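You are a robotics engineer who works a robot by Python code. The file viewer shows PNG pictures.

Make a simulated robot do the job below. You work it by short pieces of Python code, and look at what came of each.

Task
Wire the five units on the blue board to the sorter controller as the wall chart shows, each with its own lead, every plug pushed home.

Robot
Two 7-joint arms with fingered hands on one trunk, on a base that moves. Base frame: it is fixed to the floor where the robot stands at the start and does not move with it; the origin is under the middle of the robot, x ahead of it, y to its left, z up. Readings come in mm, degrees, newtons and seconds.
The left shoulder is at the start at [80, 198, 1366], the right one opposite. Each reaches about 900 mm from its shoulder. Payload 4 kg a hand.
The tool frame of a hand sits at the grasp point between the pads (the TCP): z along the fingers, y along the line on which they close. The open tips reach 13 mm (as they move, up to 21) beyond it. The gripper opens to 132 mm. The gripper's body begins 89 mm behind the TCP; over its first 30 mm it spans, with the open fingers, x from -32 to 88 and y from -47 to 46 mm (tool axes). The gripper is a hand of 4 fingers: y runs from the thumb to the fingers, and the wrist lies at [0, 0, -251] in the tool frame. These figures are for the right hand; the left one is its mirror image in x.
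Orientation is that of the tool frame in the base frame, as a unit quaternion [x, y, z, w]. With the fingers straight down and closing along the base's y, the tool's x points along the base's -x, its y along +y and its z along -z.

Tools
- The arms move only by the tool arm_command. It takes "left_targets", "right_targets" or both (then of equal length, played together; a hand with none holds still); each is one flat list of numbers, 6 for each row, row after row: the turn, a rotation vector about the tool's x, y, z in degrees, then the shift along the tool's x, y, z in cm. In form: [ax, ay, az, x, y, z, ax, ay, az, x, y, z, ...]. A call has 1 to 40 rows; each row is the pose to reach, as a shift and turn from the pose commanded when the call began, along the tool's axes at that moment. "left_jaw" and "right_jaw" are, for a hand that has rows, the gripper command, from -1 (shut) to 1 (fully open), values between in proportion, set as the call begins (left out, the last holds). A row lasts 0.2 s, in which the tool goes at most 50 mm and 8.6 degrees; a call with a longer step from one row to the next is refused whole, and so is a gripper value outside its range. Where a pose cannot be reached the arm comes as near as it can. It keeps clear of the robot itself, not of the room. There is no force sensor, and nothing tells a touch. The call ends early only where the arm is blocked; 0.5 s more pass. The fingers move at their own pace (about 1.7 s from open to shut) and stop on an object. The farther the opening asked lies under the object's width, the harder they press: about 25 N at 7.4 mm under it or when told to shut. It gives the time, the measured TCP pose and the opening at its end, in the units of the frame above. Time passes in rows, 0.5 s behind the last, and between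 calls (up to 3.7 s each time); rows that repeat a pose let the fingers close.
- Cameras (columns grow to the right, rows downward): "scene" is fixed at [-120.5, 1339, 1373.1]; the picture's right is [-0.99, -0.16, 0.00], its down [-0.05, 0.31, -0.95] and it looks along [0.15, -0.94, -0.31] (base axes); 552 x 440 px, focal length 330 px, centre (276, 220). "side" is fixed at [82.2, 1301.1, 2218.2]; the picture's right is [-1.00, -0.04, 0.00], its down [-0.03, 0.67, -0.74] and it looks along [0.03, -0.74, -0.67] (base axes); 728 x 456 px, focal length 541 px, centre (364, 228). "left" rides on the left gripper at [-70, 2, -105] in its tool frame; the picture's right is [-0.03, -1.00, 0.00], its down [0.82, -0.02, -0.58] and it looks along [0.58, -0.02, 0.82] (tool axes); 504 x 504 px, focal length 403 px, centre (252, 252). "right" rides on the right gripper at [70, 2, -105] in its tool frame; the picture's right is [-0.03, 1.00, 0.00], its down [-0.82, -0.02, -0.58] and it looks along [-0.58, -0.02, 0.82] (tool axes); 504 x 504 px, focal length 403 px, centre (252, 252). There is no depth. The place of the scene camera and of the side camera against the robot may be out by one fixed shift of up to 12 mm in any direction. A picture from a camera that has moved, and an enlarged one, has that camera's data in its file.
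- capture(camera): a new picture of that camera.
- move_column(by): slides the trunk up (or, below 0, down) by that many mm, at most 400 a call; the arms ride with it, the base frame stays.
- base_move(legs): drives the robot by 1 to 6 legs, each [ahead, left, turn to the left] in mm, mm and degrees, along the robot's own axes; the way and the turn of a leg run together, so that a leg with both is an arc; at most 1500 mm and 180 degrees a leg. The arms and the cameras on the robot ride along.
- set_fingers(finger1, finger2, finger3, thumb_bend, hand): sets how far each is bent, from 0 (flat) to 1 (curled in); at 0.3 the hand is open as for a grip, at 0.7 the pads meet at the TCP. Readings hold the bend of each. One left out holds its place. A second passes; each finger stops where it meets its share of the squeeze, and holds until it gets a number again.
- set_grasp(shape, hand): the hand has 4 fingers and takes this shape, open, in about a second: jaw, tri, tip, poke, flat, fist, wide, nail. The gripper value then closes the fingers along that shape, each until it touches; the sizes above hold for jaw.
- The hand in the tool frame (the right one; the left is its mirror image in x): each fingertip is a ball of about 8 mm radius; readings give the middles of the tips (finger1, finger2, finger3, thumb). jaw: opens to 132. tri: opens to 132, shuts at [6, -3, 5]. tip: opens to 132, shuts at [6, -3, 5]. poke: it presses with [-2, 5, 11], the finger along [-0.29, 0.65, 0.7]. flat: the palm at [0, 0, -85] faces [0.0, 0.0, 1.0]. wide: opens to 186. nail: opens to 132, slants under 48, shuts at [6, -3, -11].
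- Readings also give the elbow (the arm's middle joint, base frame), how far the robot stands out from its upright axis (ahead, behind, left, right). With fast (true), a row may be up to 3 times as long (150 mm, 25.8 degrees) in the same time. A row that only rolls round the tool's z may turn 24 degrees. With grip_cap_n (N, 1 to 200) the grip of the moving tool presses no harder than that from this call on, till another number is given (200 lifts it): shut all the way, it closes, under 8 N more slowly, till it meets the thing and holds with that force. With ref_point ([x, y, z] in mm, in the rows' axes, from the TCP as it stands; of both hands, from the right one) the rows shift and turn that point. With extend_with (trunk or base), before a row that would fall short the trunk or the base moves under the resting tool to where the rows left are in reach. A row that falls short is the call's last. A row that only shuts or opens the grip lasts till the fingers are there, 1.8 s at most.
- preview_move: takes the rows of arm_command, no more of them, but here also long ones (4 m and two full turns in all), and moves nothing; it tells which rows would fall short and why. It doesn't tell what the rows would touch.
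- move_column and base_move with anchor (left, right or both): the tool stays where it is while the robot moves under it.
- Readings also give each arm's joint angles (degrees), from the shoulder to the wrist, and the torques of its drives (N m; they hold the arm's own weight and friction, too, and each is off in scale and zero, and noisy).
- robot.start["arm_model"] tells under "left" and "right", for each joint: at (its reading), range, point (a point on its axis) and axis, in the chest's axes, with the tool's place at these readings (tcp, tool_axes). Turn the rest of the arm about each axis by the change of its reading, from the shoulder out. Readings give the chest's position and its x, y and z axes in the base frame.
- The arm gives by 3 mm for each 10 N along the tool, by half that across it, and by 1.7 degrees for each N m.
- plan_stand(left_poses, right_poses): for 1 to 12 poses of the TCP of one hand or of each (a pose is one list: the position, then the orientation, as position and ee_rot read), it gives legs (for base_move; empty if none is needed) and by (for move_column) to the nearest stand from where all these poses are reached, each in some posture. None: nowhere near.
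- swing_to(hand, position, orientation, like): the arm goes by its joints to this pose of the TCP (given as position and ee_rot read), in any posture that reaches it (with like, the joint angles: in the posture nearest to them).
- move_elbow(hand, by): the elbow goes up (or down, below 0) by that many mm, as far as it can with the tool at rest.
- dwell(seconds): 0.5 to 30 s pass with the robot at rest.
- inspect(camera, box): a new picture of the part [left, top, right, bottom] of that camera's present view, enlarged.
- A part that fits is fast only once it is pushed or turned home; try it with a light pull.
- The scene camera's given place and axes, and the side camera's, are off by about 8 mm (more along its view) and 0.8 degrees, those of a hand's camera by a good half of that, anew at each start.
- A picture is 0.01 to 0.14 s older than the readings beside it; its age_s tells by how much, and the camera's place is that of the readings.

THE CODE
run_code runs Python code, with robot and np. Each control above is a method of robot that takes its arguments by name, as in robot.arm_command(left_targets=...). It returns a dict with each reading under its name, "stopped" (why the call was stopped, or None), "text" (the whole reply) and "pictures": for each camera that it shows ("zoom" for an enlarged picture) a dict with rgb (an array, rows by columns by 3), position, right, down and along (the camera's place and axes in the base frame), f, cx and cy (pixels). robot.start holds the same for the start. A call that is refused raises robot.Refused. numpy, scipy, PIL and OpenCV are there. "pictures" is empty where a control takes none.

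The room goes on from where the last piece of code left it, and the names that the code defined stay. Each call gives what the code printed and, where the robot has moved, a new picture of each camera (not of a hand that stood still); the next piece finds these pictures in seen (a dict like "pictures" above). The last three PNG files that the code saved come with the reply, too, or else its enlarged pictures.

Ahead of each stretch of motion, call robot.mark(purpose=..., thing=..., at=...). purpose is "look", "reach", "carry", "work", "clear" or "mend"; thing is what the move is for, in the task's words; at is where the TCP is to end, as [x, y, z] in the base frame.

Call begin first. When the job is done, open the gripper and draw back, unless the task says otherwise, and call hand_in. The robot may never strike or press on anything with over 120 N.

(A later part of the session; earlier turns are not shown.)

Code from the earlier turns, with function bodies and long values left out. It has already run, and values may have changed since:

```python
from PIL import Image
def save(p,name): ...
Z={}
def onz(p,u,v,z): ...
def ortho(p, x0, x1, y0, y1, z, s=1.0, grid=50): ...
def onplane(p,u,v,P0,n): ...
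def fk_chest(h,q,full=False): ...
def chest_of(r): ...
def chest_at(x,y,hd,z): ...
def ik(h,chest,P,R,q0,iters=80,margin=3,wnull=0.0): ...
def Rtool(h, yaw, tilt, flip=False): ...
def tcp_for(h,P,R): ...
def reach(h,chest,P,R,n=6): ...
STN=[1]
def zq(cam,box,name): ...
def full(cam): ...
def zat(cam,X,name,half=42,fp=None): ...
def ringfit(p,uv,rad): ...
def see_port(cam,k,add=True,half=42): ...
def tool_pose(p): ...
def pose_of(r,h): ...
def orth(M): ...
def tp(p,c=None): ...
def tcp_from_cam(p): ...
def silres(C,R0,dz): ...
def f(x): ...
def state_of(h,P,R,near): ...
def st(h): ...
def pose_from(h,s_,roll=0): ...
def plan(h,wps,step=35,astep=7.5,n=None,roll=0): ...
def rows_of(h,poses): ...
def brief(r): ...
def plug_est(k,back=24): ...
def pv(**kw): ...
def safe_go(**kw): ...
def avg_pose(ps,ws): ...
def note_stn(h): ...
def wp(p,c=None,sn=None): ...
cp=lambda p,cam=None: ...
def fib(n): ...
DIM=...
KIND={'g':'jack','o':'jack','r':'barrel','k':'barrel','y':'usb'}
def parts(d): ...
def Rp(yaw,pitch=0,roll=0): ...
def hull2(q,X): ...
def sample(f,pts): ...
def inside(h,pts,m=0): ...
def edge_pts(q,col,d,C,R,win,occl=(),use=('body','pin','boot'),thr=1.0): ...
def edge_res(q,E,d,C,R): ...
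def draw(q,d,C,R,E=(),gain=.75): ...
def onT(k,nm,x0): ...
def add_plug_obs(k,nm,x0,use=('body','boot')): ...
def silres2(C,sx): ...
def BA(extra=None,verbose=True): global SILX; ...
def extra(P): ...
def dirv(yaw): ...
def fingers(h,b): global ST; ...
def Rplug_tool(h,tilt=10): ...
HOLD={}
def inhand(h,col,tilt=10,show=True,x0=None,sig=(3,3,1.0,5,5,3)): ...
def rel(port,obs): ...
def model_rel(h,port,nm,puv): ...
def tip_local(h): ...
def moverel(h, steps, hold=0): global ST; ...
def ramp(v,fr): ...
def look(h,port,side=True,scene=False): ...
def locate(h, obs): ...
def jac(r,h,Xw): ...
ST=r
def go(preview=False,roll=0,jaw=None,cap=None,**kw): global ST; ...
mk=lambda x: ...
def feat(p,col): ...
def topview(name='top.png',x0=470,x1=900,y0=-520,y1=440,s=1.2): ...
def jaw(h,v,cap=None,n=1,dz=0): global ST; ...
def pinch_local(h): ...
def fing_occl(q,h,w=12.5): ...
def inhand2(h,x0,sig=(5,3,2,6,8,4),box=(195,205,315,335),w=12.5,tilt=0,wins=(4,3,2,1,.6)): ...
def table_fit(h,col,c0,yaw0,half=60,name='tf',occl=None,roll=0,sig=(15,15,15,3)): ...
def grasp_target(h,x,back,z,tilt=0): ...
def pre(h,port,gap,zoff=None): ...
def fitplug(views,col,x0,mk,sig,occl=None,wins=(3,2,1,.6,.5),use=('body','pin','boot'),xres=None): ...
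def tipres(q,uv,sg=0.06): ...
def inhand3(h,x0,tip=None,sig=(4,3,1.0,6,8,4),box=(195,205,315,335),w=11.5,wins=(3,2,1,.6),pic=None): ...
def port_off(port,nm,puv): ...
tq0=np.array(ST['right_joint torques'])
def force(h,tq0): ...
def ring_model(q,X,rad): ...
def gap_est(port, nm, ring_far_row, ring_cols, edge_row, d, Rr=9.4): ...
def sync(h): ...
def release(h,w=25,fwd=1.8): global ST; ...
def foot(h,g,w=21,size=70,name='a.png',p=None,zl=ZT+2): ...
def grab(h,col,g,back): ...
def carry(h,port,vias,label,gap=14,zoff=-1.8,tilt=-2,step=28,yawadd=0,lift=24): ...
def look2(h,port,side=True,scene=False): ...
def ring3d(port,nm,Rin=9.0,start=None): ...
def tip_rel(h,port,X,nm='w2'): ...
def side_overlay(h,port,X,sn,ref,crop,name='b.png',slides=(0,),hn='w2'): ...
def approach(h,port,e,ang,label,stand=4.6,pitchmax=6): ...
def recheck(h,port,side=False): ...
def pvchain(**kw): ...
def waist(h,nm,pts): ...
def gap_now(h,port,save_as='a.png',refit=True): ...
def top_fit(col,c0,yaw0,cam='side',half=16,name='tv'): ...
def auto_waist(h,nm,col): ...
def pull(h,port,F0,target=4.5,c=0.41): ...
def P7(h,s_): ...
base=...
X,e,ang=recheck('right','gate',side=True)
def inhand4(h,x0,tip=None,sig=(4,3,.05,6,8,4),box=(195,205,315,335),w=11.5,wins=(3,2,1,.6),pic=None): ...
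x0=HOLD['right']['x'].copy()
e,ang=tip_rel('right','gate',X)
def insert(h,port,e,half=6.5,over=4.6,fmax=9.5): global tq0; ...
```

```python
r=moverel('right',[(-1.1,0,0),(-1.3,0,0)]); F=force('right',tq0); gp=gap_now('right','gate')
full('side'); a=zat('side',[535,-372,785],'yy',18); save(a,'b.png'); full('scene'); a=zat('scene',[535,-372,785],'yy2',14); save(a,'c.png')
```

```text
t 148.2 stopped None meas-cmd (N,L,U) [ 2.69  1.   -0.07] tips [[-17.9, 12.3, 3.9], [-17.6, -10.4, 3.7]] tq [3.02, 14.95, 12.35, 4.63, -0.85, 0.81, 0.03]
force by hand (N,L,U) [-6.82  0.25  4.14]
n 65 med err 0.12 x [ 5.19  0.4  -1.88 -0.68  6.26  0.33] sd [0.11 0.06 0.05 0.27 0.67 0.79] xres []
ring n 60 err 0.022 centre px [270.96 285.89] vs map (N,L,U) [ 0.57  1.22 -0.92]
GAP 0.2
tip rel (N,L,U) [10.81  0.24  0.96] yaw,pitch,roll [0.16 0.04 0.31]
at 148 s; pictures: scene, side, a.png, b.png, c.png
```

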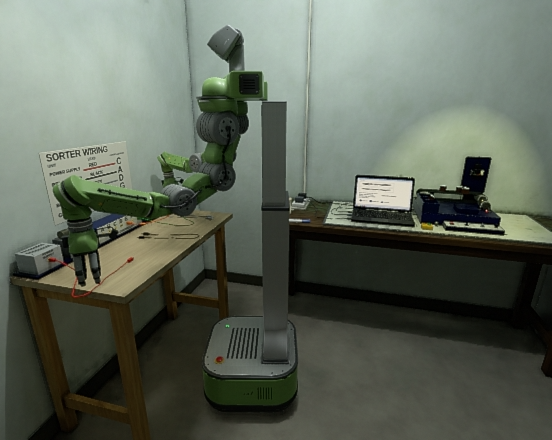

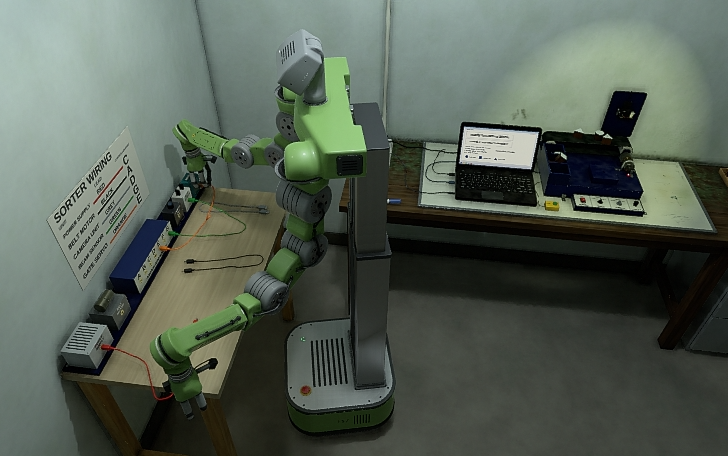

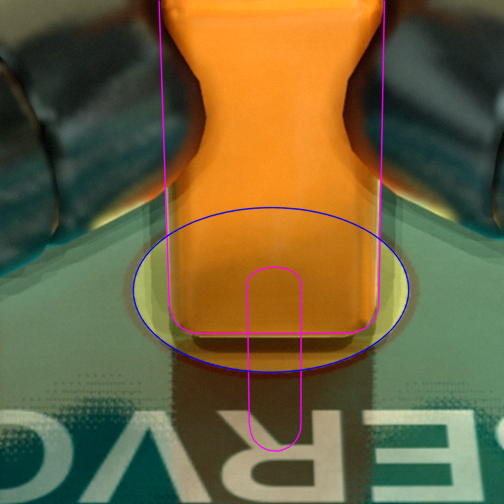

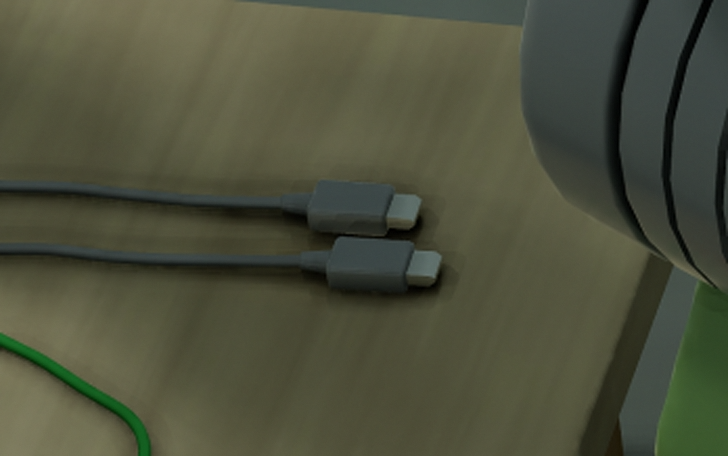

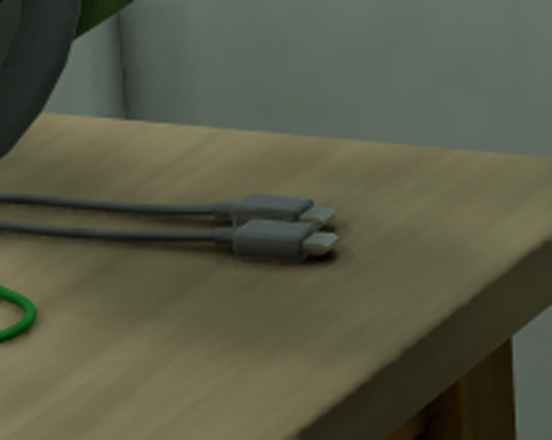

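```python
robot.mark(purpose='clear',thing='orange lead plug in the gate servo',at=[730,-300,905])
r=release('right',w=27,fwd=2.2)
s0=st('right'); W=[[s0[0]-8,s0[1]+1,s0[2]+32,s0[3],0],[765,-400,905,5,0],[750,-290,910,15,0]]
if r['right_gripper_width']>20: r=safe_go(right=dict(wps=W,step=32))
c,yw=plug_est('k2',back=25)
xk2=top_fit('k',c,yw,name='tv2'); c,yw=plug_est('k1',back=25); xk1=top_fit('k',c,yw,name='tv1')
if r:
    robot.mark(purpose='reach',thing='black lead plug',at=[round(xk2[0]-22),round(xk2[1]-3),794])
    r=base([[0,0,-14.7]])
```

```text
t 149.2 w 28.4 [[18.4, 23.4, 6.0], [-17.5, 21.2, 5.0], [-18.1, -21.6, 4.8], [17.9, -22.7, 5.3]] tq [0.16, 17.46, 13.3, 4.7, -0.13, -0.04, 0.13]
9 rows t 151.6 stopped None
right meas [ 751.52 -287.42  910.14   14.7     0.13] cmd [ 750. -290.  910.   15.    0.] q [21.2, -13.0, 69.2, 56.7, 119.8, 148.3, 2.4] tq [1.43, 11.17, 13.48, 4.77, -0.04, -0.02, 0.02] 
  w 28.3 wide [[18.4, 22.2, 4.6], [-17.5, 21.2, 5.0], [-18.1, -21.6, 4.8], [17.3, -23.0, 5.0]]
n 104 med err 0.17 x [744.95 -18.12  13.05] sd [0.06 0.05 0.24] xres []
n 88 med err 0.22 x [749.9  -64.53   5.53] sd [0.07 0.05 0.25] xres []
153.1 None [213.5, -21.2, -6.1] [217.3, -18.2, 1310.5] [699.45 474.69 901.23 379.81   0.09] [ 665.21 -413.99  910.74    0.      0.11]
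at 153 s; pictures: scene, right, left, side, tv2.png, tv1.png
```

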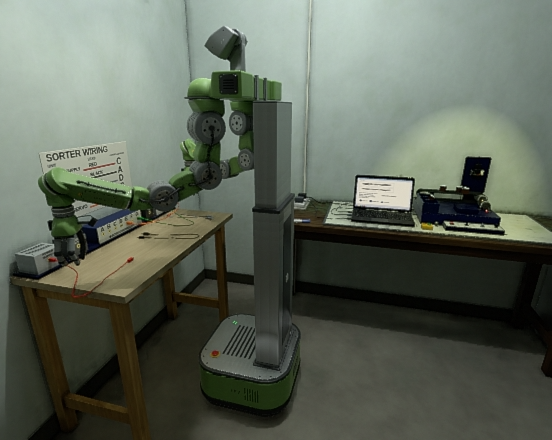

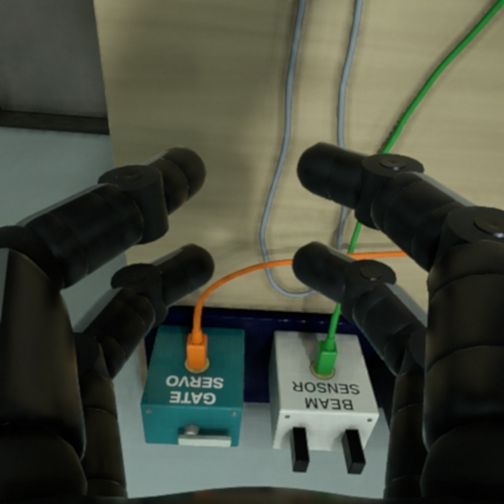

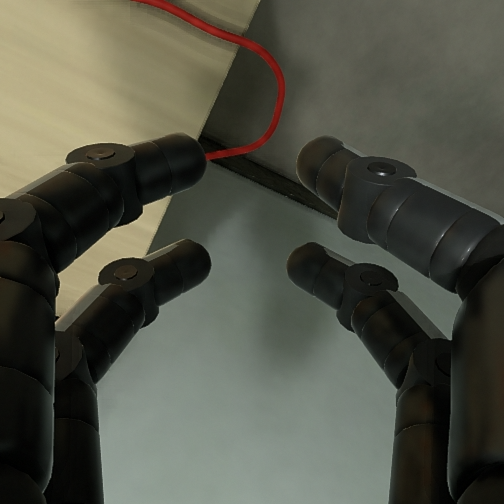

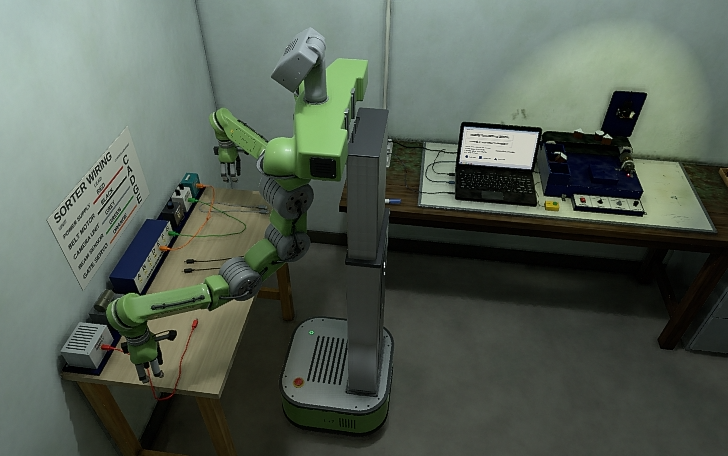

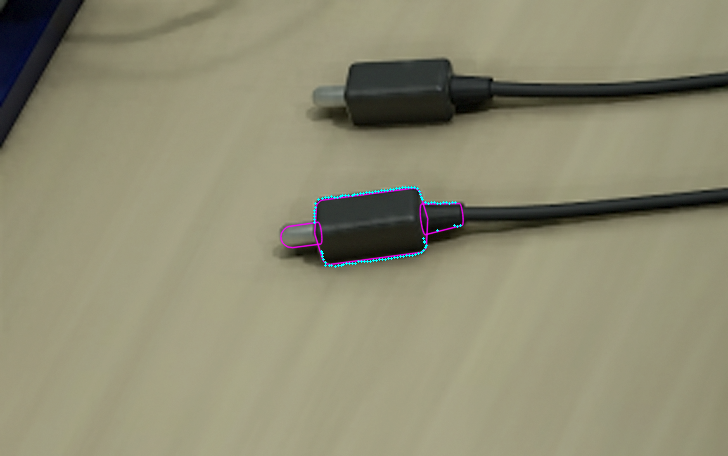

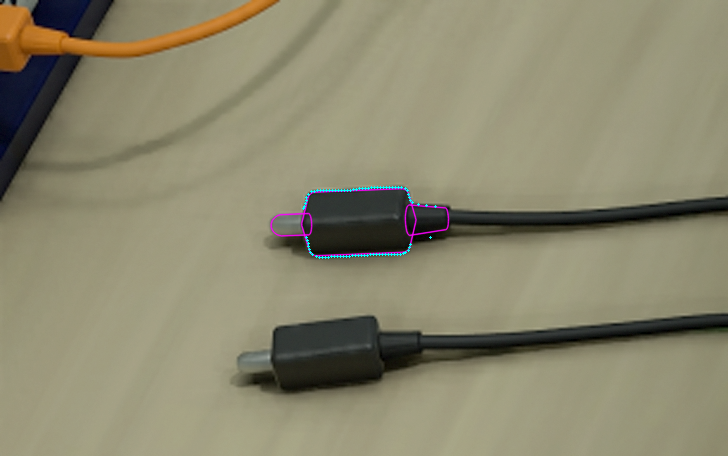

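```python
yw=xk2[2]+360-1; g=np.array([xk2[0],xk2[1],0])-4.5*dirv(yw)
W=[[730,220,895,376,0],[g[0]-2,g[1]+25,850,yw,0],[g[0],g[1],822,yw,0]]
r=safe_go(left=dict(wps=W,step=38))
note_stn('left'); x=table_fit('left','k',xk2[:2],yw)
```

```text
16 rows t 157.2 stopped None
left meas [742.5  -21.28 821.23 372.29   0.1 ] cmd [740.54 -19.06 822.   372.05   0.  ] q [-19.2, 6.8, 28.2, 71.2, 130.1, 134.4, 77.5] tq [2.12, 12.15, 10.82, 6.02, 0.06, 0.02, 0.07] 
  w 26.1 jaw [[-17.6, 21.4, 4.6], [17.8, 21.5, 4.9], [18.0, -20.9, 5.2], [-19.6, -20.3, 5.1]]
n 103 med err 0.05 x [745.29 -18.41 371.78  -0.09] sd [0.09 0.05 0.15 0.62] xres []
at 157 s; pictures: scene, left, side, tf.png
```

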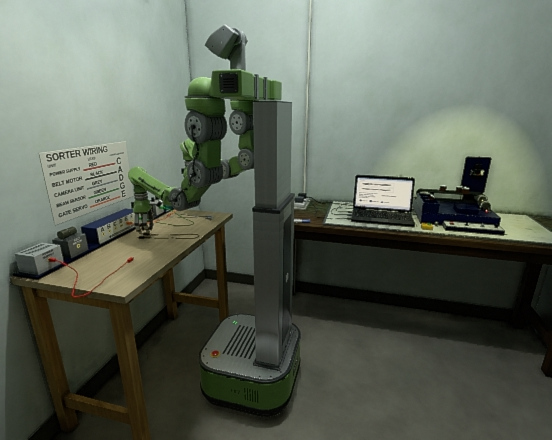

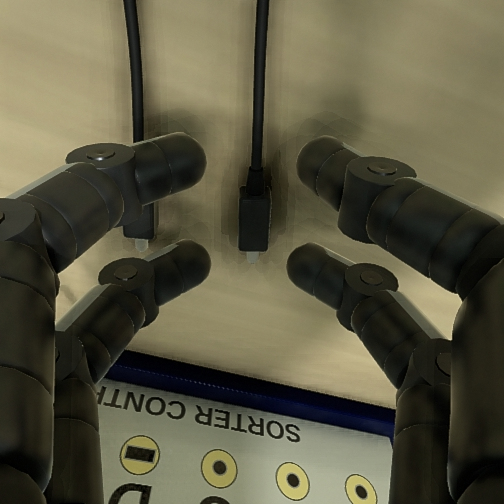

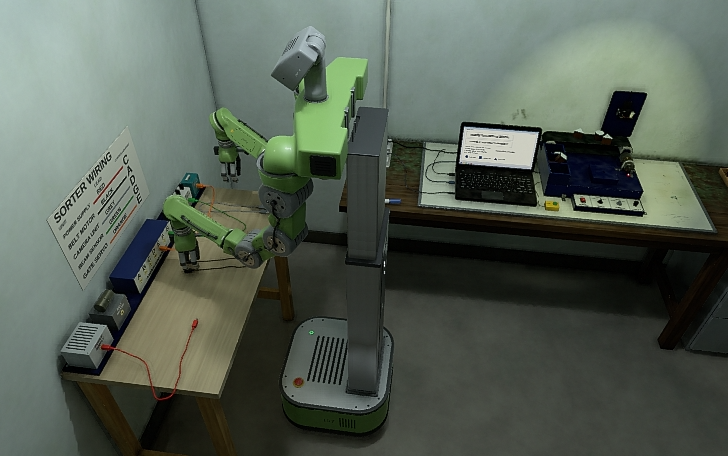

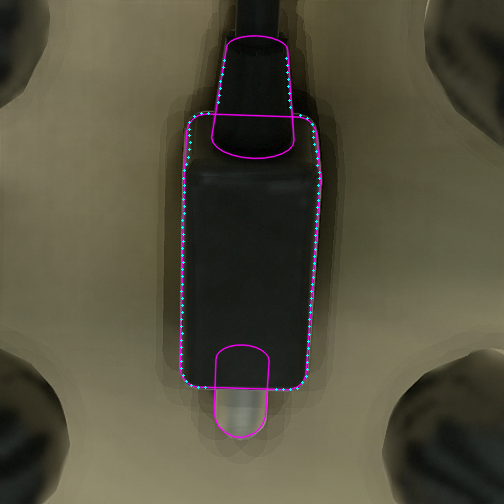

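```python
def grab(h,col,g,back):
    r=safe_go(**{h:dict(wps=[g],step=9)})
    if r is None: return
    r=jaw(h,-1); HOLD[h]=dict(col=col,d=DIM[KIND[col]])
    t=r[h+'_fingertips']
    if t[1][1]-t[2][1]>DIM[KIND[col]]['W']+16-1.5: r=jaw(h,-1,n=2,dz=0.9)
    note_stn(h); return inhand4(h,[back,0,-3.3,0,1,0],sig=(4,3,.2,6,1.5,3),w=12)
g=grasp_target('left',x,4.5,788.7)
x=grab('left','k',g,4.5); import shutil; shutil.copy('ih.png','ih0.png')
if abs(x[0]-4.5)<2.5 and abs(x[3])<5:
    r=carry('left','belt',[[775,90,860,366,0],[815,195,845,357,0]],'black lead plug to the belt motor',yawadd=360,zoff=-3.3,tilt=-1)
    if r: look2('left','belt',side=True,scene=False)
```

```text
target [739.05 -17.22 788.7 ] cmd-meas [-1.83  2.11  0.  ]
6 rows t 158.8 stopped None
left meas [740.42 -17.81 788.5  371.82   0.  ] cmd [739.05 -17.22 788.7  371.78   0.  ] q [-19.0, 7.9, 23.3, 70.2, 135.2, 126.6, 81.8] tq [1.12, 12.0, 10.53, 6.5, 0.09, -0.05, 0.14] 
  w 26.1 jaw [[-17.6, 21.4, 4.6], [17.8, 21.5, 4.9], [18.0, -20.9, 5.2], [-19.6, -20.3, 5.1]]
t 160.9 [740.41 -18.21 788.76 371.82  -0.11] w 0.0 [0.71, 0.68, 0.68, 0.7] [[-18.1, 4.9, 6.3], [19.0, 10.7, 4.7], [18.3, -12.1, 4.2], [-18.9, -3.3, 4.8]] tq [1.77, 11.17, 10.39, 5.9, 0.02, -0.09, 0.12]
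n 61 med err 0.07 x [ 5.36  0.22 -3.27  1.76  2.36 -1.13  0.03] sd [0.21 0.06 0.2  0.25 1.32 0.86 0.04] xres []
13 rows t 164.4 stopped None
left meas [846.78 218.06 833.04 353.81  -1.14] cmd [845.39 216.39 832.64 353.31  -1.  ] q [11.7, 22.2, 25.8, 52.3, 135.0, 126.6, 33.1] tq [1.52, 15.35, 11.52, 6.05, 0.07, 0.12, 0.12] 
  w 0.0 jaw [[-17.8, 5.2, 5.7], [18.2, 11.4, 3.8], [17.6, -11.6, 4.0], [-18.6, -2.3, 4.9]]
at 164 s; pictures: scene, left, side, ih0.png, a.png, b.png
```

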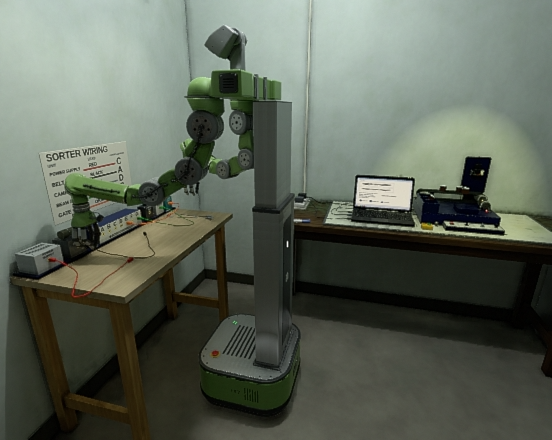

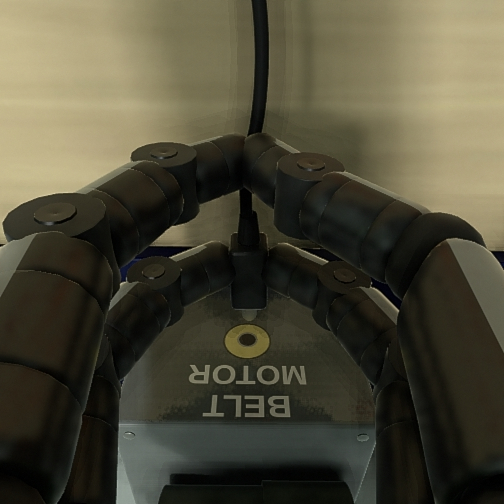

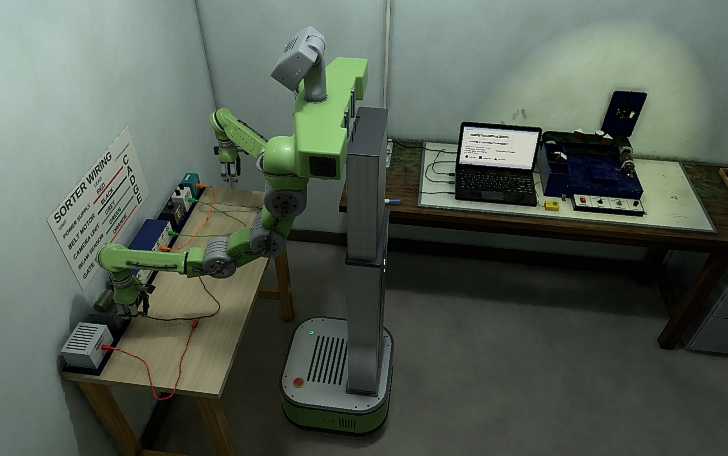

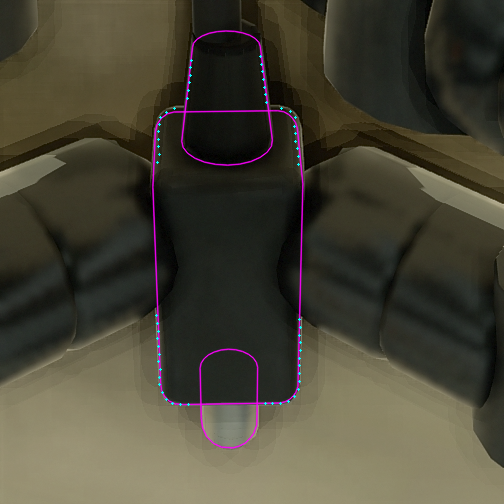

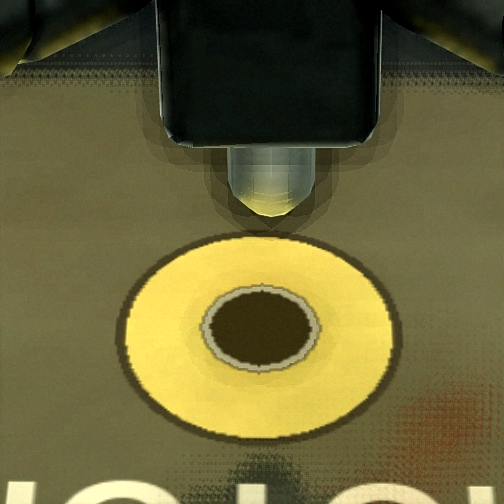

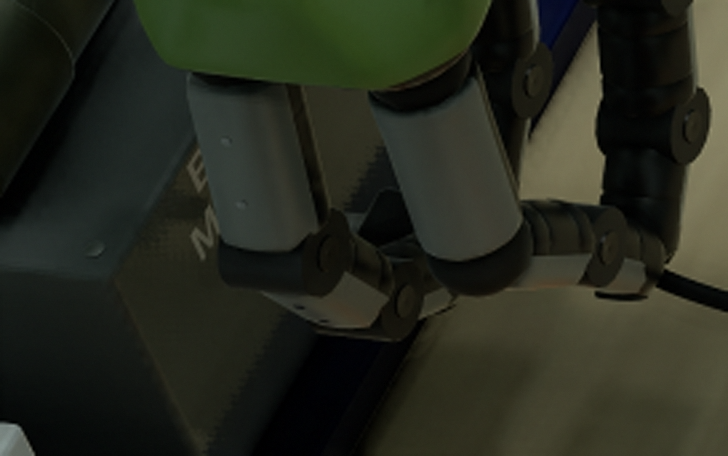

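```python
x=inhand4('left',HOLD['left']['x'],tip=('w2',(272,217)),sig=(4,3,.05,6,8,4))
im=Z[f'IH{STN[0]}']['rgb'].astype(float); Image.fromarray((255*np.clip(im/90,0,1)**.8).astype(np.uint8)).save('c.png')
X=ring3d('belt','w2',start=(259.5,332)); e,ang=tip_rel('left','belt',X)
side_overlay('left','belt',X,'d5',None,(300,160,540,300))
```

```text
n 60 med err 0.07 x [ 5.14  0.23 -3.27  1.89  4.07 -0.97  0.02] sd [0.12 0.04 0.05 0.13 0.46 0.75 0.03] xres [ 0.01 -0.39]
ring n 120 err 0.023 centre px [259.31 332.96] vs map (N,L,U) [0.21 1.46 0.03]
tip rel (N,L,U) [-16.02   0.61   1.49] yaw,pitch,roll [ 1.29  2.92 -1.  ]
at 164 s; pictures: ih.png, c.png, b.png
```

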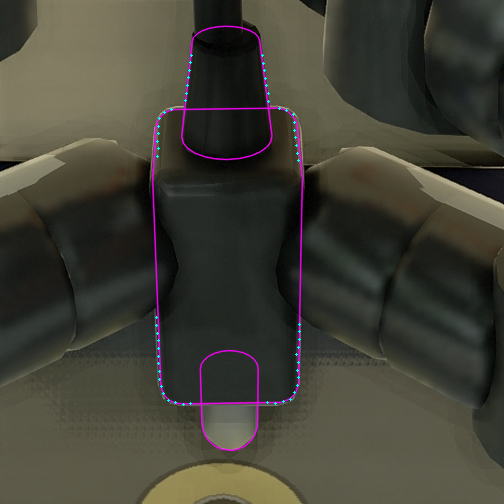

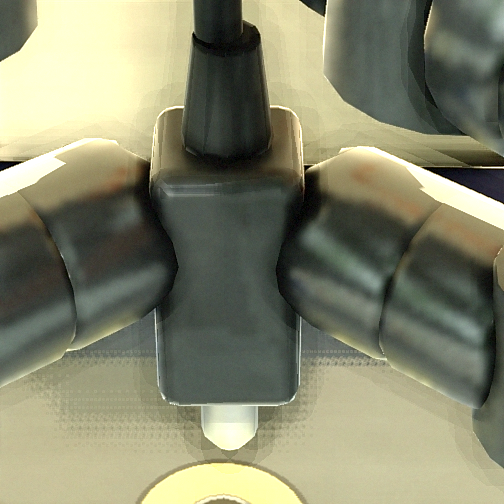

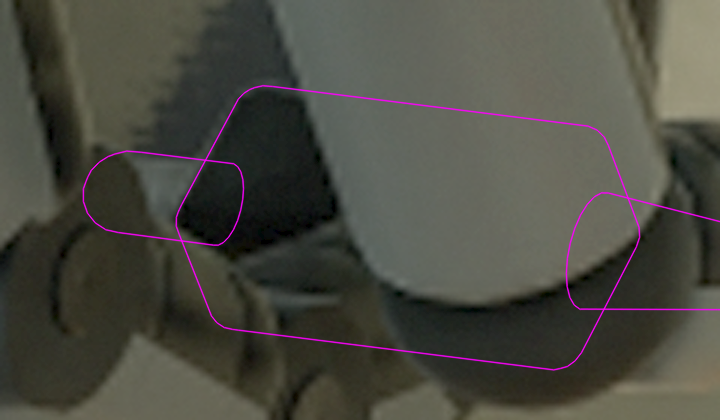

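```python
r=approach('left','belt',e+[0,0,.1],ang,'black lead plug into the belt motor',stand=5.5)
X,e,ang=recheck('left','belt',side=False)
```

```text
t 166.0 stopped None meas-cmd (N,L,U) [-0.2  -0.06  0.05] tips [[18.2, 11.4, 3.8], [17.6, -11.6, 4.0]] tq [1.4, 15.85, 12.22, 6.21, -0.08, 0.15, 0.05]
ring n 112 err 0.023 centre px [261.05 281.58] vs map (N,L,U) [-0.03  0.3  -1.09]
tip rel (N,L,U) [-6.44 -0.81  0.93] yaw,pitch,roll [-0.08  0.53 -0.86]
at 166 s; pictures: scene, left, side, a.png
```

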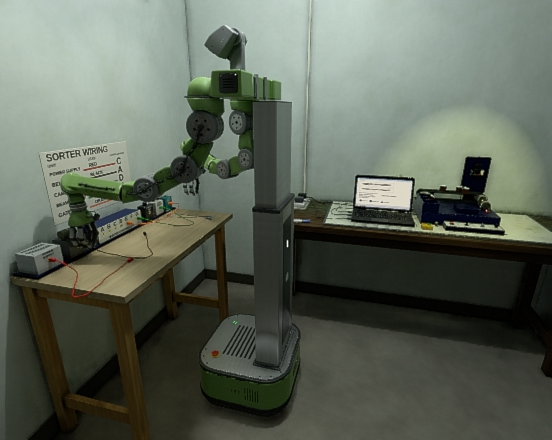

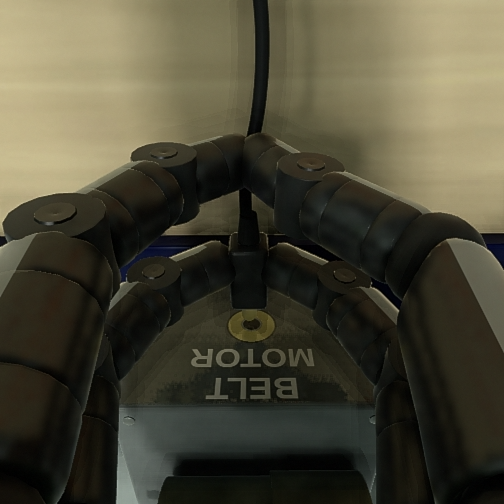

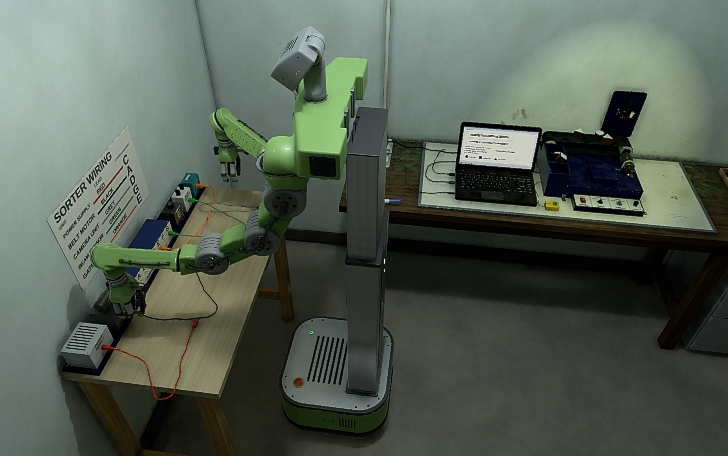

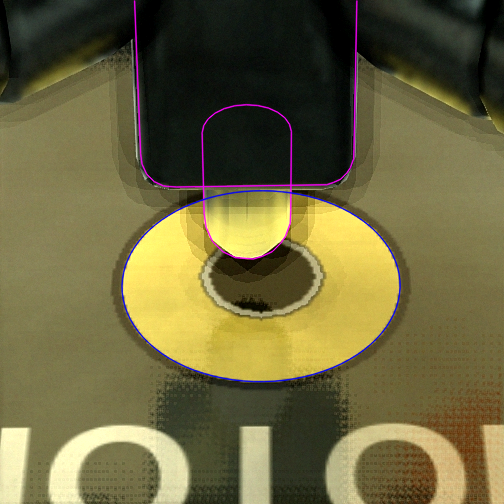

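```python
gp=insert('left','belt',e,half=5,over=4.8)
```

```text
t 167.3 stopped None meas-cmd (N,L,U) [-0.71 -0.02 -0.77] tips [[18.2, 11.4, 3.8], [17.6, -11.6, 4.0]] tq [0.56, 18.85, 12.84, 6.94, 0.51, -0.66, 0.09]
force by hand (N,L,U) [ 7.4  -0.86 -3.22]
n 60 med err 0.07 x [ 5.36  0.36 -3.27  2.96  4.32 -1.92] sd [0.13 0.06 0.05 0.23 0.67 0.81] xres []
ring n 83 err 0.022 centre px [267.97 283.33] vs map (N,L,U) [ 0.5   1.11 -1.23]
GAP 5.95
tip rel (N,L,U) [ 1.08 -0.05 -0.56] yaw,pitch,roll [ 0.76  0.4  -1.77]
t 168.3 stopped None meas-cmd (N,L,U) [-4.76  0.57 -0.63] tips [[18.2, 11.4, 3.8], [17.6, -11.6, 4.0]] tq [-1.78, 21.08, 14.8, 8.95, 1.11, -1.66, -0.02]
force by hand (N,L,U) [15.72 -1.91 -4.72]
n 62 med err 0.09 x [ 5.13  0.38 -3.27  2.42  4.8  -0.01] sd [0.13 0.06 0.05 0.23 0.67 0.95] xres []
ring n 82 err 0.028 centre px [276.81 275.39] vs map (N,L,U) [-0.53  1.36 -0.66]
GAP 0.36
tip rel (N,L,U) [ 7.   -0.07 -0.72] yaw,pitch,roll [0.33 0.7  0.12]
at 168 s; pictures: scene, left, side, a.png
```

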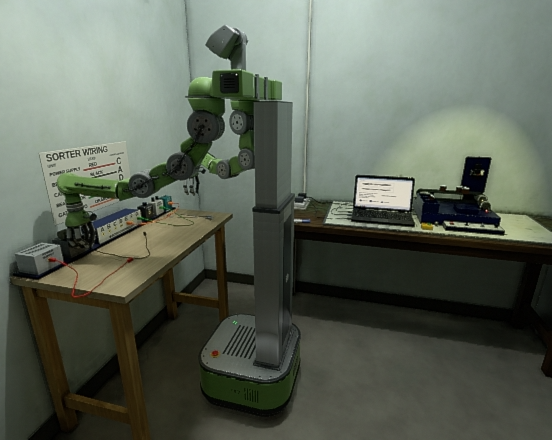

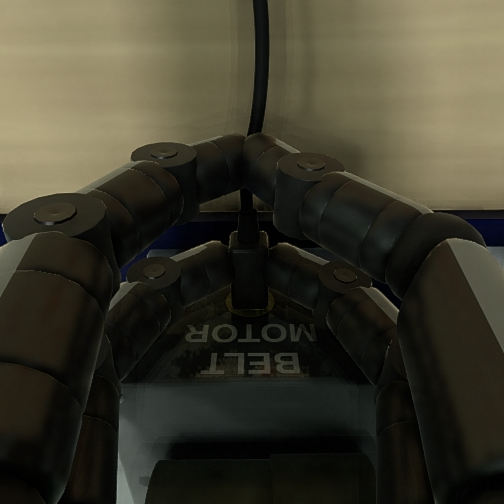

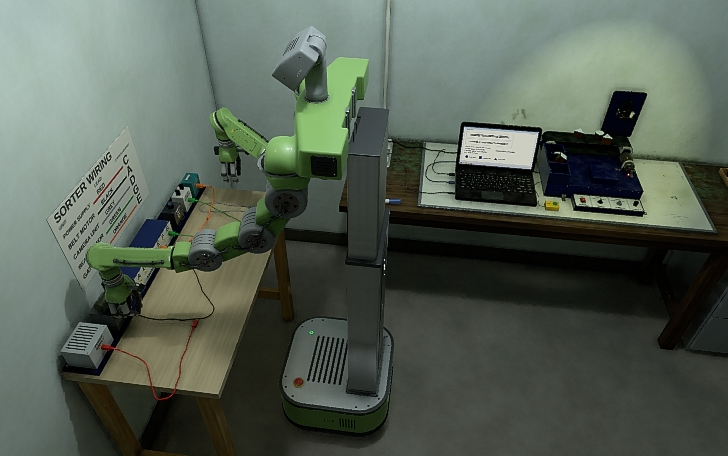

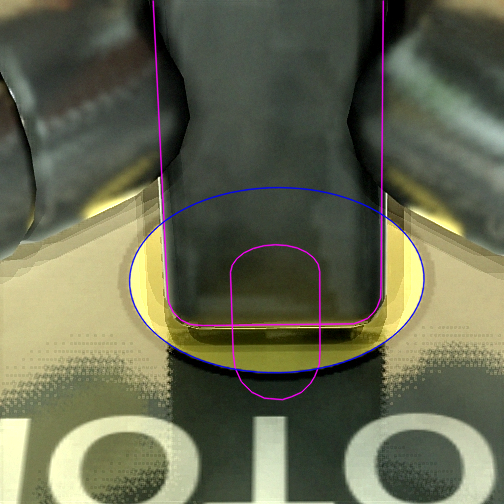

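```python
F,gp=pull('left','belt',15.7,c=0.40)
full('side'); a=zat('side',[662,205,785],'x',18); save(a,'b.png'); full('scene'); a=zat('scene',[662,205,785],'x2',14); save(a,'c.png')
```

```text
t 169.4 stopped None meas-cmd (N,L,U) [4.04 0.28 0.78] tips [[18.2, 11.4, 3.8], [17.6, -11.6, 4.0]] tq [1.02, 14.44, 11.15, 5.44, 0.22, 1.05, -0.02]
force by hand (N,L,U) [-4.33 -1.96  1.3 ]
n 61 med err 0.08 x [ 5.69  0.54 -3.27  3.06  4.97 -1.28] sd [0.13 0.06 0.05 0.23 0.67 0.86] xres []
ring n 81 err 0.036 centre px [268.73 297.31] vs map (N,L,U) [ 1.05  1.14 -0.51]
GAP 0.05
tip rel (N,L,U) [6.45 0.03 0.36] yaw,pitch,roll [ 0.74  1.37 -1.01]
at 169 s; pictures: scene, side, a.png, b.png, c.png
```

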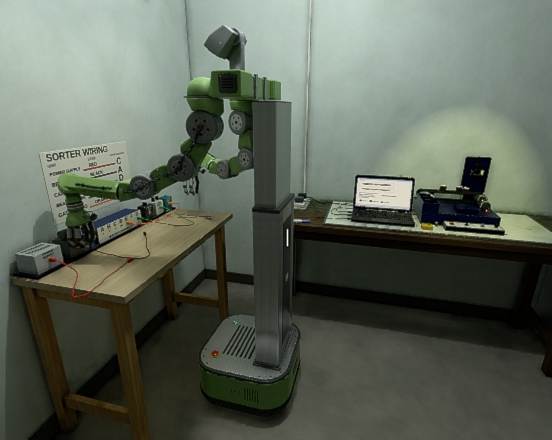

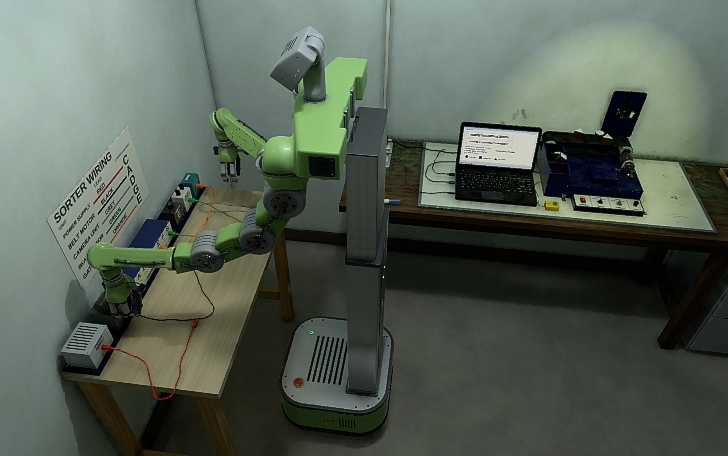

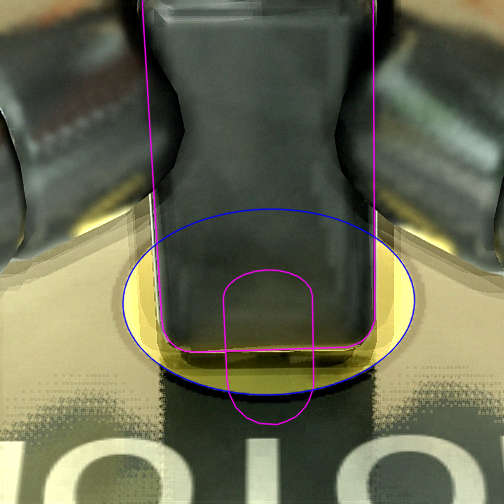

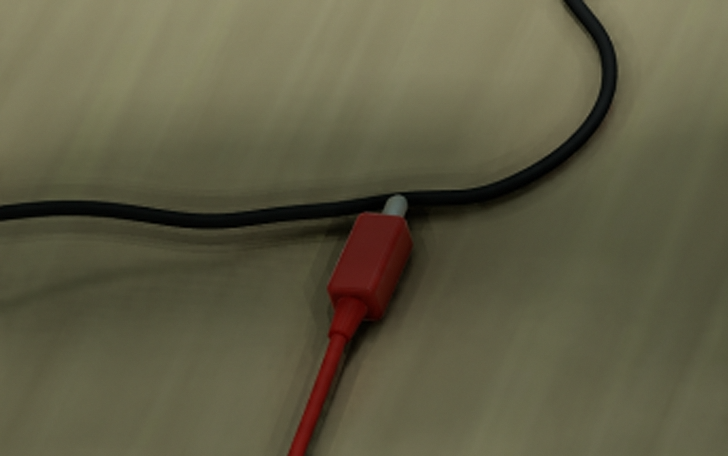

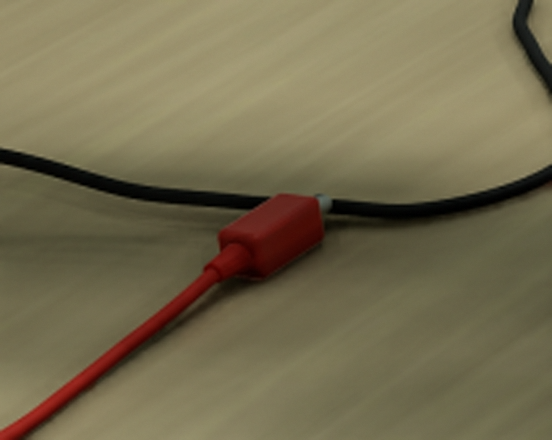

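```python
q=wp(Z['x']); c=onz(q,370,266,785.7); t_=onz(q,397,203,785.7); xs=top_fit('r',c,np.degrees(np.arctan2(*(t_-c)[[1,0]])))
robot.mark(purpose='clear',thing='black lead plug in the belt motor',at=[830,215,875])
r=release('left',w=26,fwd=1.6)
yw=xs[2]+360; g=np.array([xs[0],xs[1],0])-4.5*dirv(yw); s0=st('left')
W=[[s0[0]-10,s0[1]+1,s0[2]+30,s0[3],0],[770,215,875,320,0],[g[0]+15,g[1],845,yw+10,0],[g[0],g[1],822,yw,0]]
if r['left_gripper_width']>20:
    robot.mark(purpose='reach',thing='red lead, second plug',at=[round(v) for v in pose_from('left',W[-1])[0]])
    r=safe_go(left=dict(wps=W,step=32))
    note_stn('left'); x=table_fit('left','r',xs[:2],yw)
```

```text
n 101 med err 0.08 x [657.26 217.02 -94.94] sd [0.03 0.07 0.15] xres []
t 170.5 w 26.1 [[-18.0, 20.7, 4.4], [18.5, 21.9, 6.5], [18.1, -21.9, 5.3], [-19.4, -22.2, 5.6]] tq [1.75, 16.84, 12.03, 6.37, -0.12, 0.07, 0.07]
15 rows t 174.0 stopped None
left meas [658.65 220.36 821.7  265.38   0.  ] cmd [657.65 221.5  822.   265.06   0.  ] q [17.6, -26.9, 59.4, 71.4, 132.6, 130.7, -63.8] tq [1.61, 6.35, 10.76, 6.66, -0.09, -0.01, 0.12] 
  w 25.0 jaw [[-18.0, 20.7, 4.4], [18.1, 21.1, 5.6], [18.3, -21.0, 5.5], [-18.6, -21.3, 5.1]]
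n 105 med err 0.05 x [657.83 218.08 265.32   1.19] sd [0.05 0.1  0.16 0.68] xres []
at 174 s; pictures: scene, left, side, tv.png, tf.png
```

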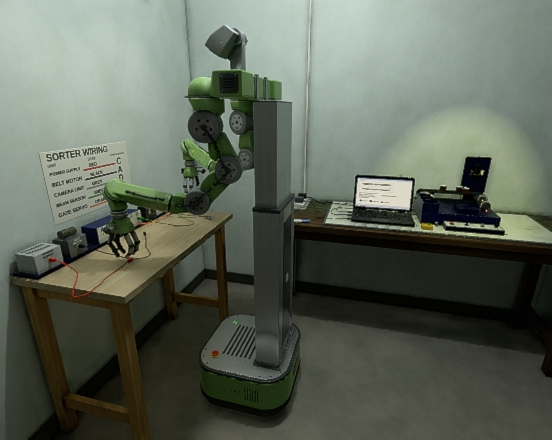

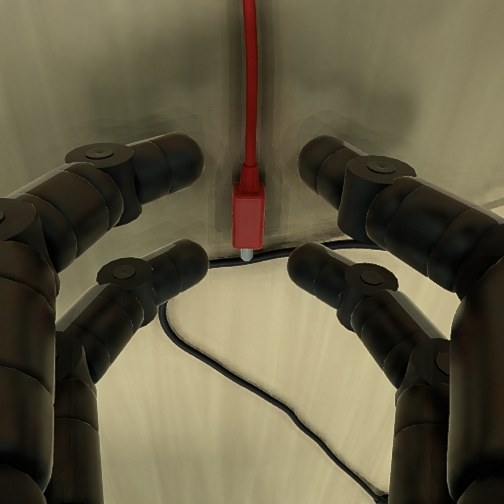

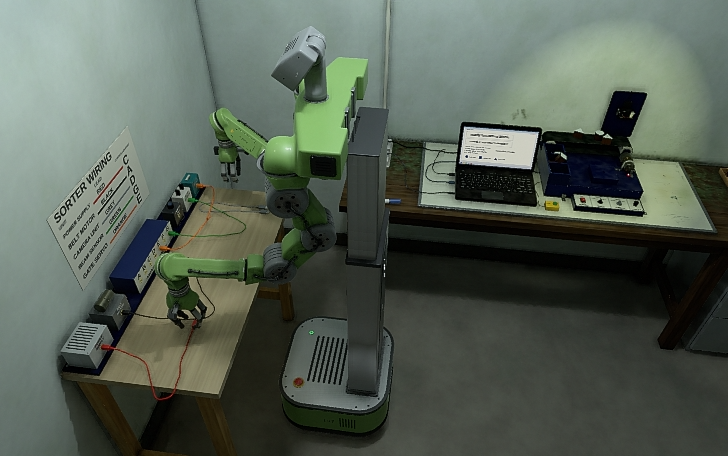

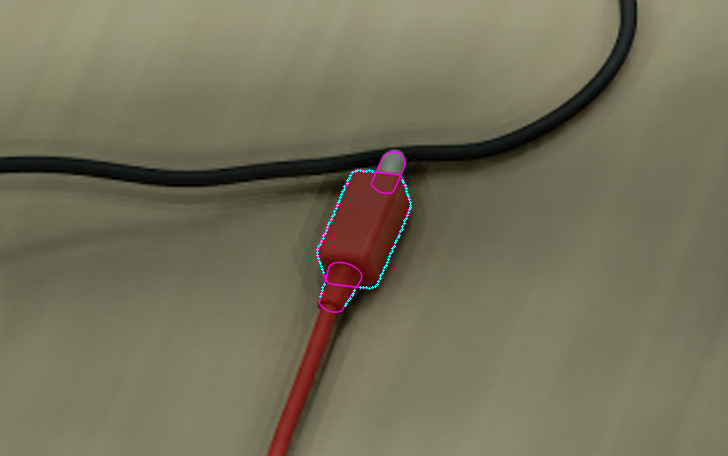

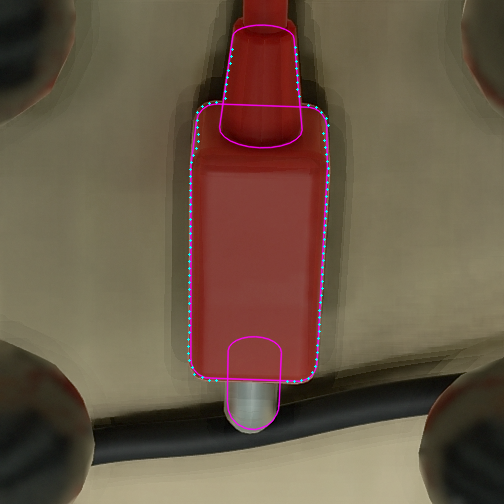

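```python
g=grasp_target('left',x,4.5,788.9)
x=grab('left','r',g,4.5); shutil.copy('ih.png','ih0.png')
if abs(x[0]-4.5)<2.5 and abs(x[3])<5:
    r=carry('left','C',[[700,130,880,295,0],[775,20,860,343,0]],'red lead plug to port C',yawadd=360,zoff=-3.2,tilt=-1.5)
    if r: look2('left','C',side=True,scene=False)
```

```text
target [657.63 223.83 788.9 ] cmd-meas [-0.57  1.27  0.  ]
6 rows t 175.4 stopped None
left meas [658.84 222.15 789.23 265.38   0.08] cmd [657.63 223.83 788.9  265.32   0.  ] q [17.9, -24.4, 53.5, 70.6, 136.8, 123.9, -59.8] tq [2.03, 6.92, 9.75, 5.92, 0.04, -0.05, 0.12] 
  w 25.1 jaw [[-18.0, 20.7, 4.4], [18.6, 21.3, 5.2], [18.3, -21.0, 5.5], [-18.6, -21.3, 5.1]]
t 176.5 [659.05 222.04 789.75 265.38   0.16] w 0.2 [0.69, 0.66, 0.67, 0.7] [[-18.5, 7.9, 5.9], [17.8, 13.8, 5.8], [17.8, -13.1, 6.1], [-18.5, -4.3, 5.6]] tq [1.87, 6.04, 9.63, 5.49, -0.06, 0.05, 0.1]
n 62 med err 0.06 x [ 3.96  0.04 -3.32  1.26  2.51 -0.59 -0.04] sd [0.19 0.06 0.2  0.26 1.28 0.78 0.04] xres []
17 rows t 181.0 stopped None
left meas [827.76  -2.67 831.87 353.92  -1.38] cmd [825.24  -2.56 832.54 353.6   -1.5 ] q [-12.8, 26.4, 18.7, 55.3, 135.0, 127.1, 57.5] tq [1.87, 16.37, 11.83, 6.38, 0.13, 0.05, 0.04] 
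  w 0.2 jaw [[-18.5, 6.8, 5.8], [17.7, 11.4, 4.7], [17.5, -10.2, 5.0], [-19.1, -0.7, 4.6]]
at 181 s; pictures: scene, left, side, ih0.png, a.png, b.png
```

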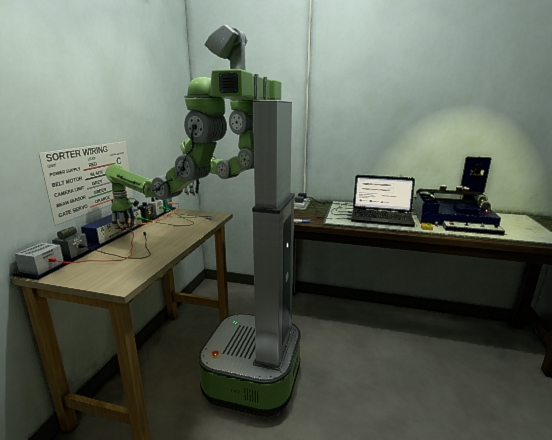

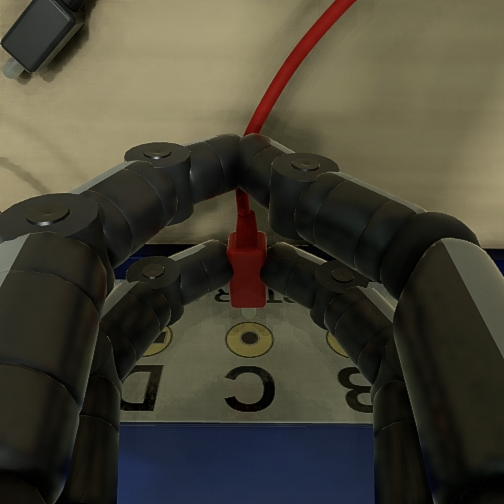

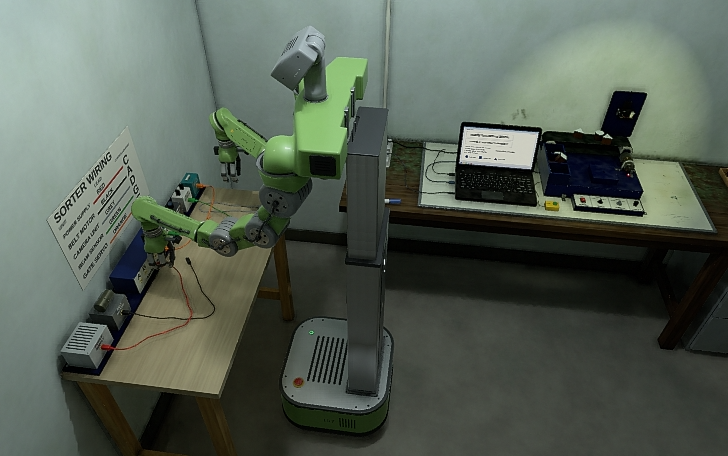

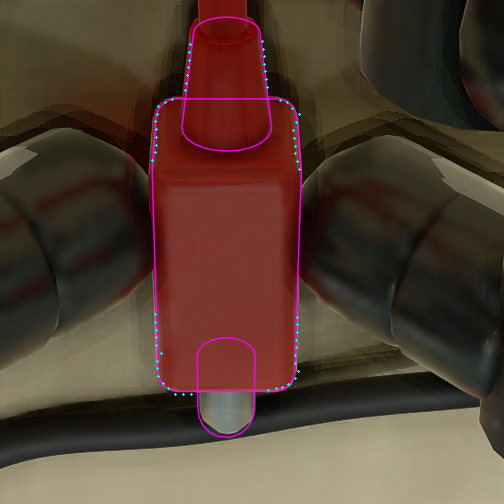

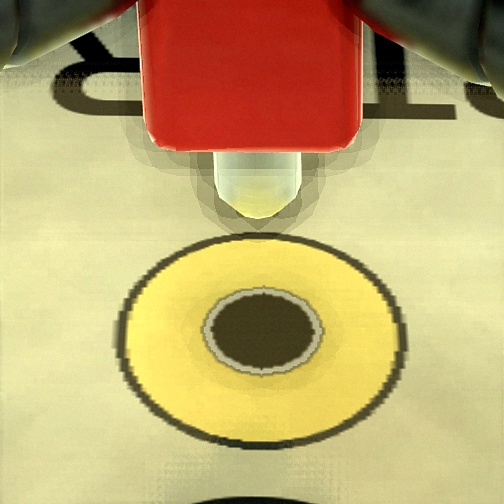

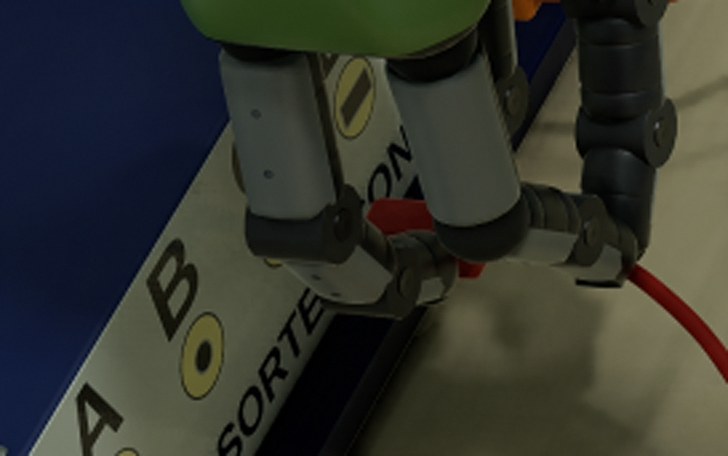

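```python
import inspect as _i
x=inhand4('left',HOLD['left']['x'],tip=('w2',(258,218)))
try: print(auto_waist('left',f'IH{STN[0]}','r'))
except Exception as ex: print('aw',ex)
X=ring3d('C','w2',start=(262,336)); e,ang=tip_rel('left','C',X)
side_overlay('left','C',X,'d5',('B',(202,356)),(310,165,550,300))
```

```text
n 60 med err 0.04 x [ 4.75 -0.09 -3.32  2.48  2.4   0.74  0.05] sd [0.1  0.03 0.05 0.12 0.41 0.67 0.03] xres [-0.04  0.05]
waist px [[168.4, 260.5], [270.6, 265.4]]
waist [[18.    4.97  1.97]
 [18.   -3.76  1.6 ]]
[[18.    4.97  1.97]
 [18.   -3.76  1.6 ]]
ring n 120 err 0.035 centre px [261.45 335.67] vs map (N,L,U) [ 0.45  0.94 -0.07]
tip rel (N,L,U) [-13.9   -0.45  -0.54] yaw,pitch,roll [1.99 1.02 0.94]
at 181 s; pictures: ih.png, b.png
```

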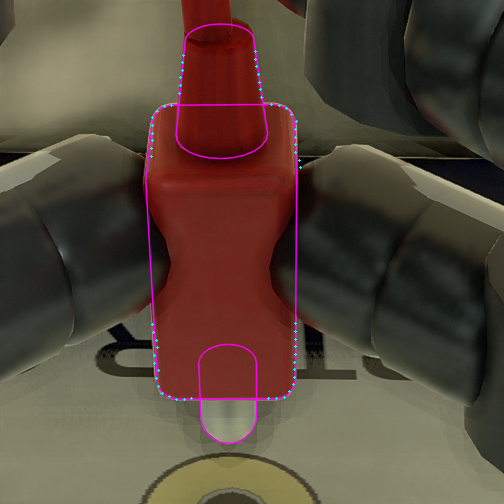

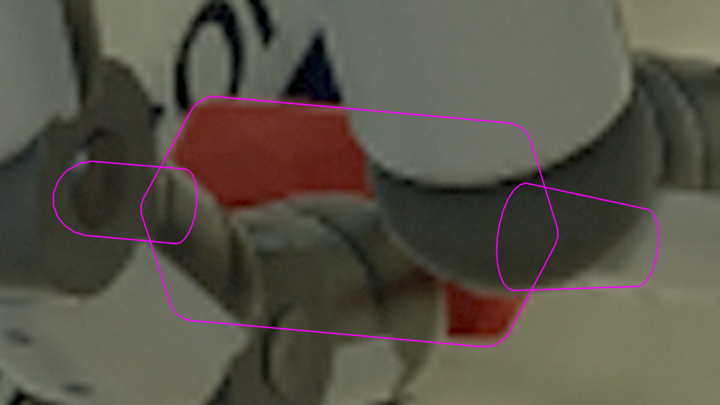

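```python
x0=HOLD['left']['x'].copy(); x0[2]=-2.9
x=inhand4('left',x0,tip=('w2',(258,218)))
X=ring3d('C','w2',start=(262,336)); e,ang=tip_rel('left','C',X)
r=approach('left','C',e,ang,'red lead plug into port C',stand=5.5)
X,e,ang=recheck('left','C')
```

```text
n 57 med err 0.04 x [ 4.45 -0.09 -2.9   2.46  2.06  0.89  0.03] sd [0.11 0.03 0.05 0.13 0.43 0.66 0.03] xres [-0.03 -0.08]
ring n 120 err 0.035 centre px [261.45 335.67] vs map (N,L,U) [ 0.45  0.94 -0.07]
tip rel (N,L,U) [-14.2   -0.46  -0.23] yaw,pitch,roll [1.98 0.69 1.09]
t 182.0 stopped None meas-cmd (N,L,U) [0.83 0.31 0.44] tips [[17.7, 11.4, 4.7], [17.5, -10.2, 5.0]] tq [1.11, 16.64, 11.96, 6.12, 0.09, 0.0, 0.11]
ring n 99 err 0.036 centre px [267.   280.32] vs map (N,L,U) [-0.53  1.61  0.13]
tip rel (N,L,U) [-6.08 -0.46  1.16] yaw,pitch,roll [-0.09 -0.02  1.09]
at 182 s; pictures: scene, left, side, ih.png, a.png
```

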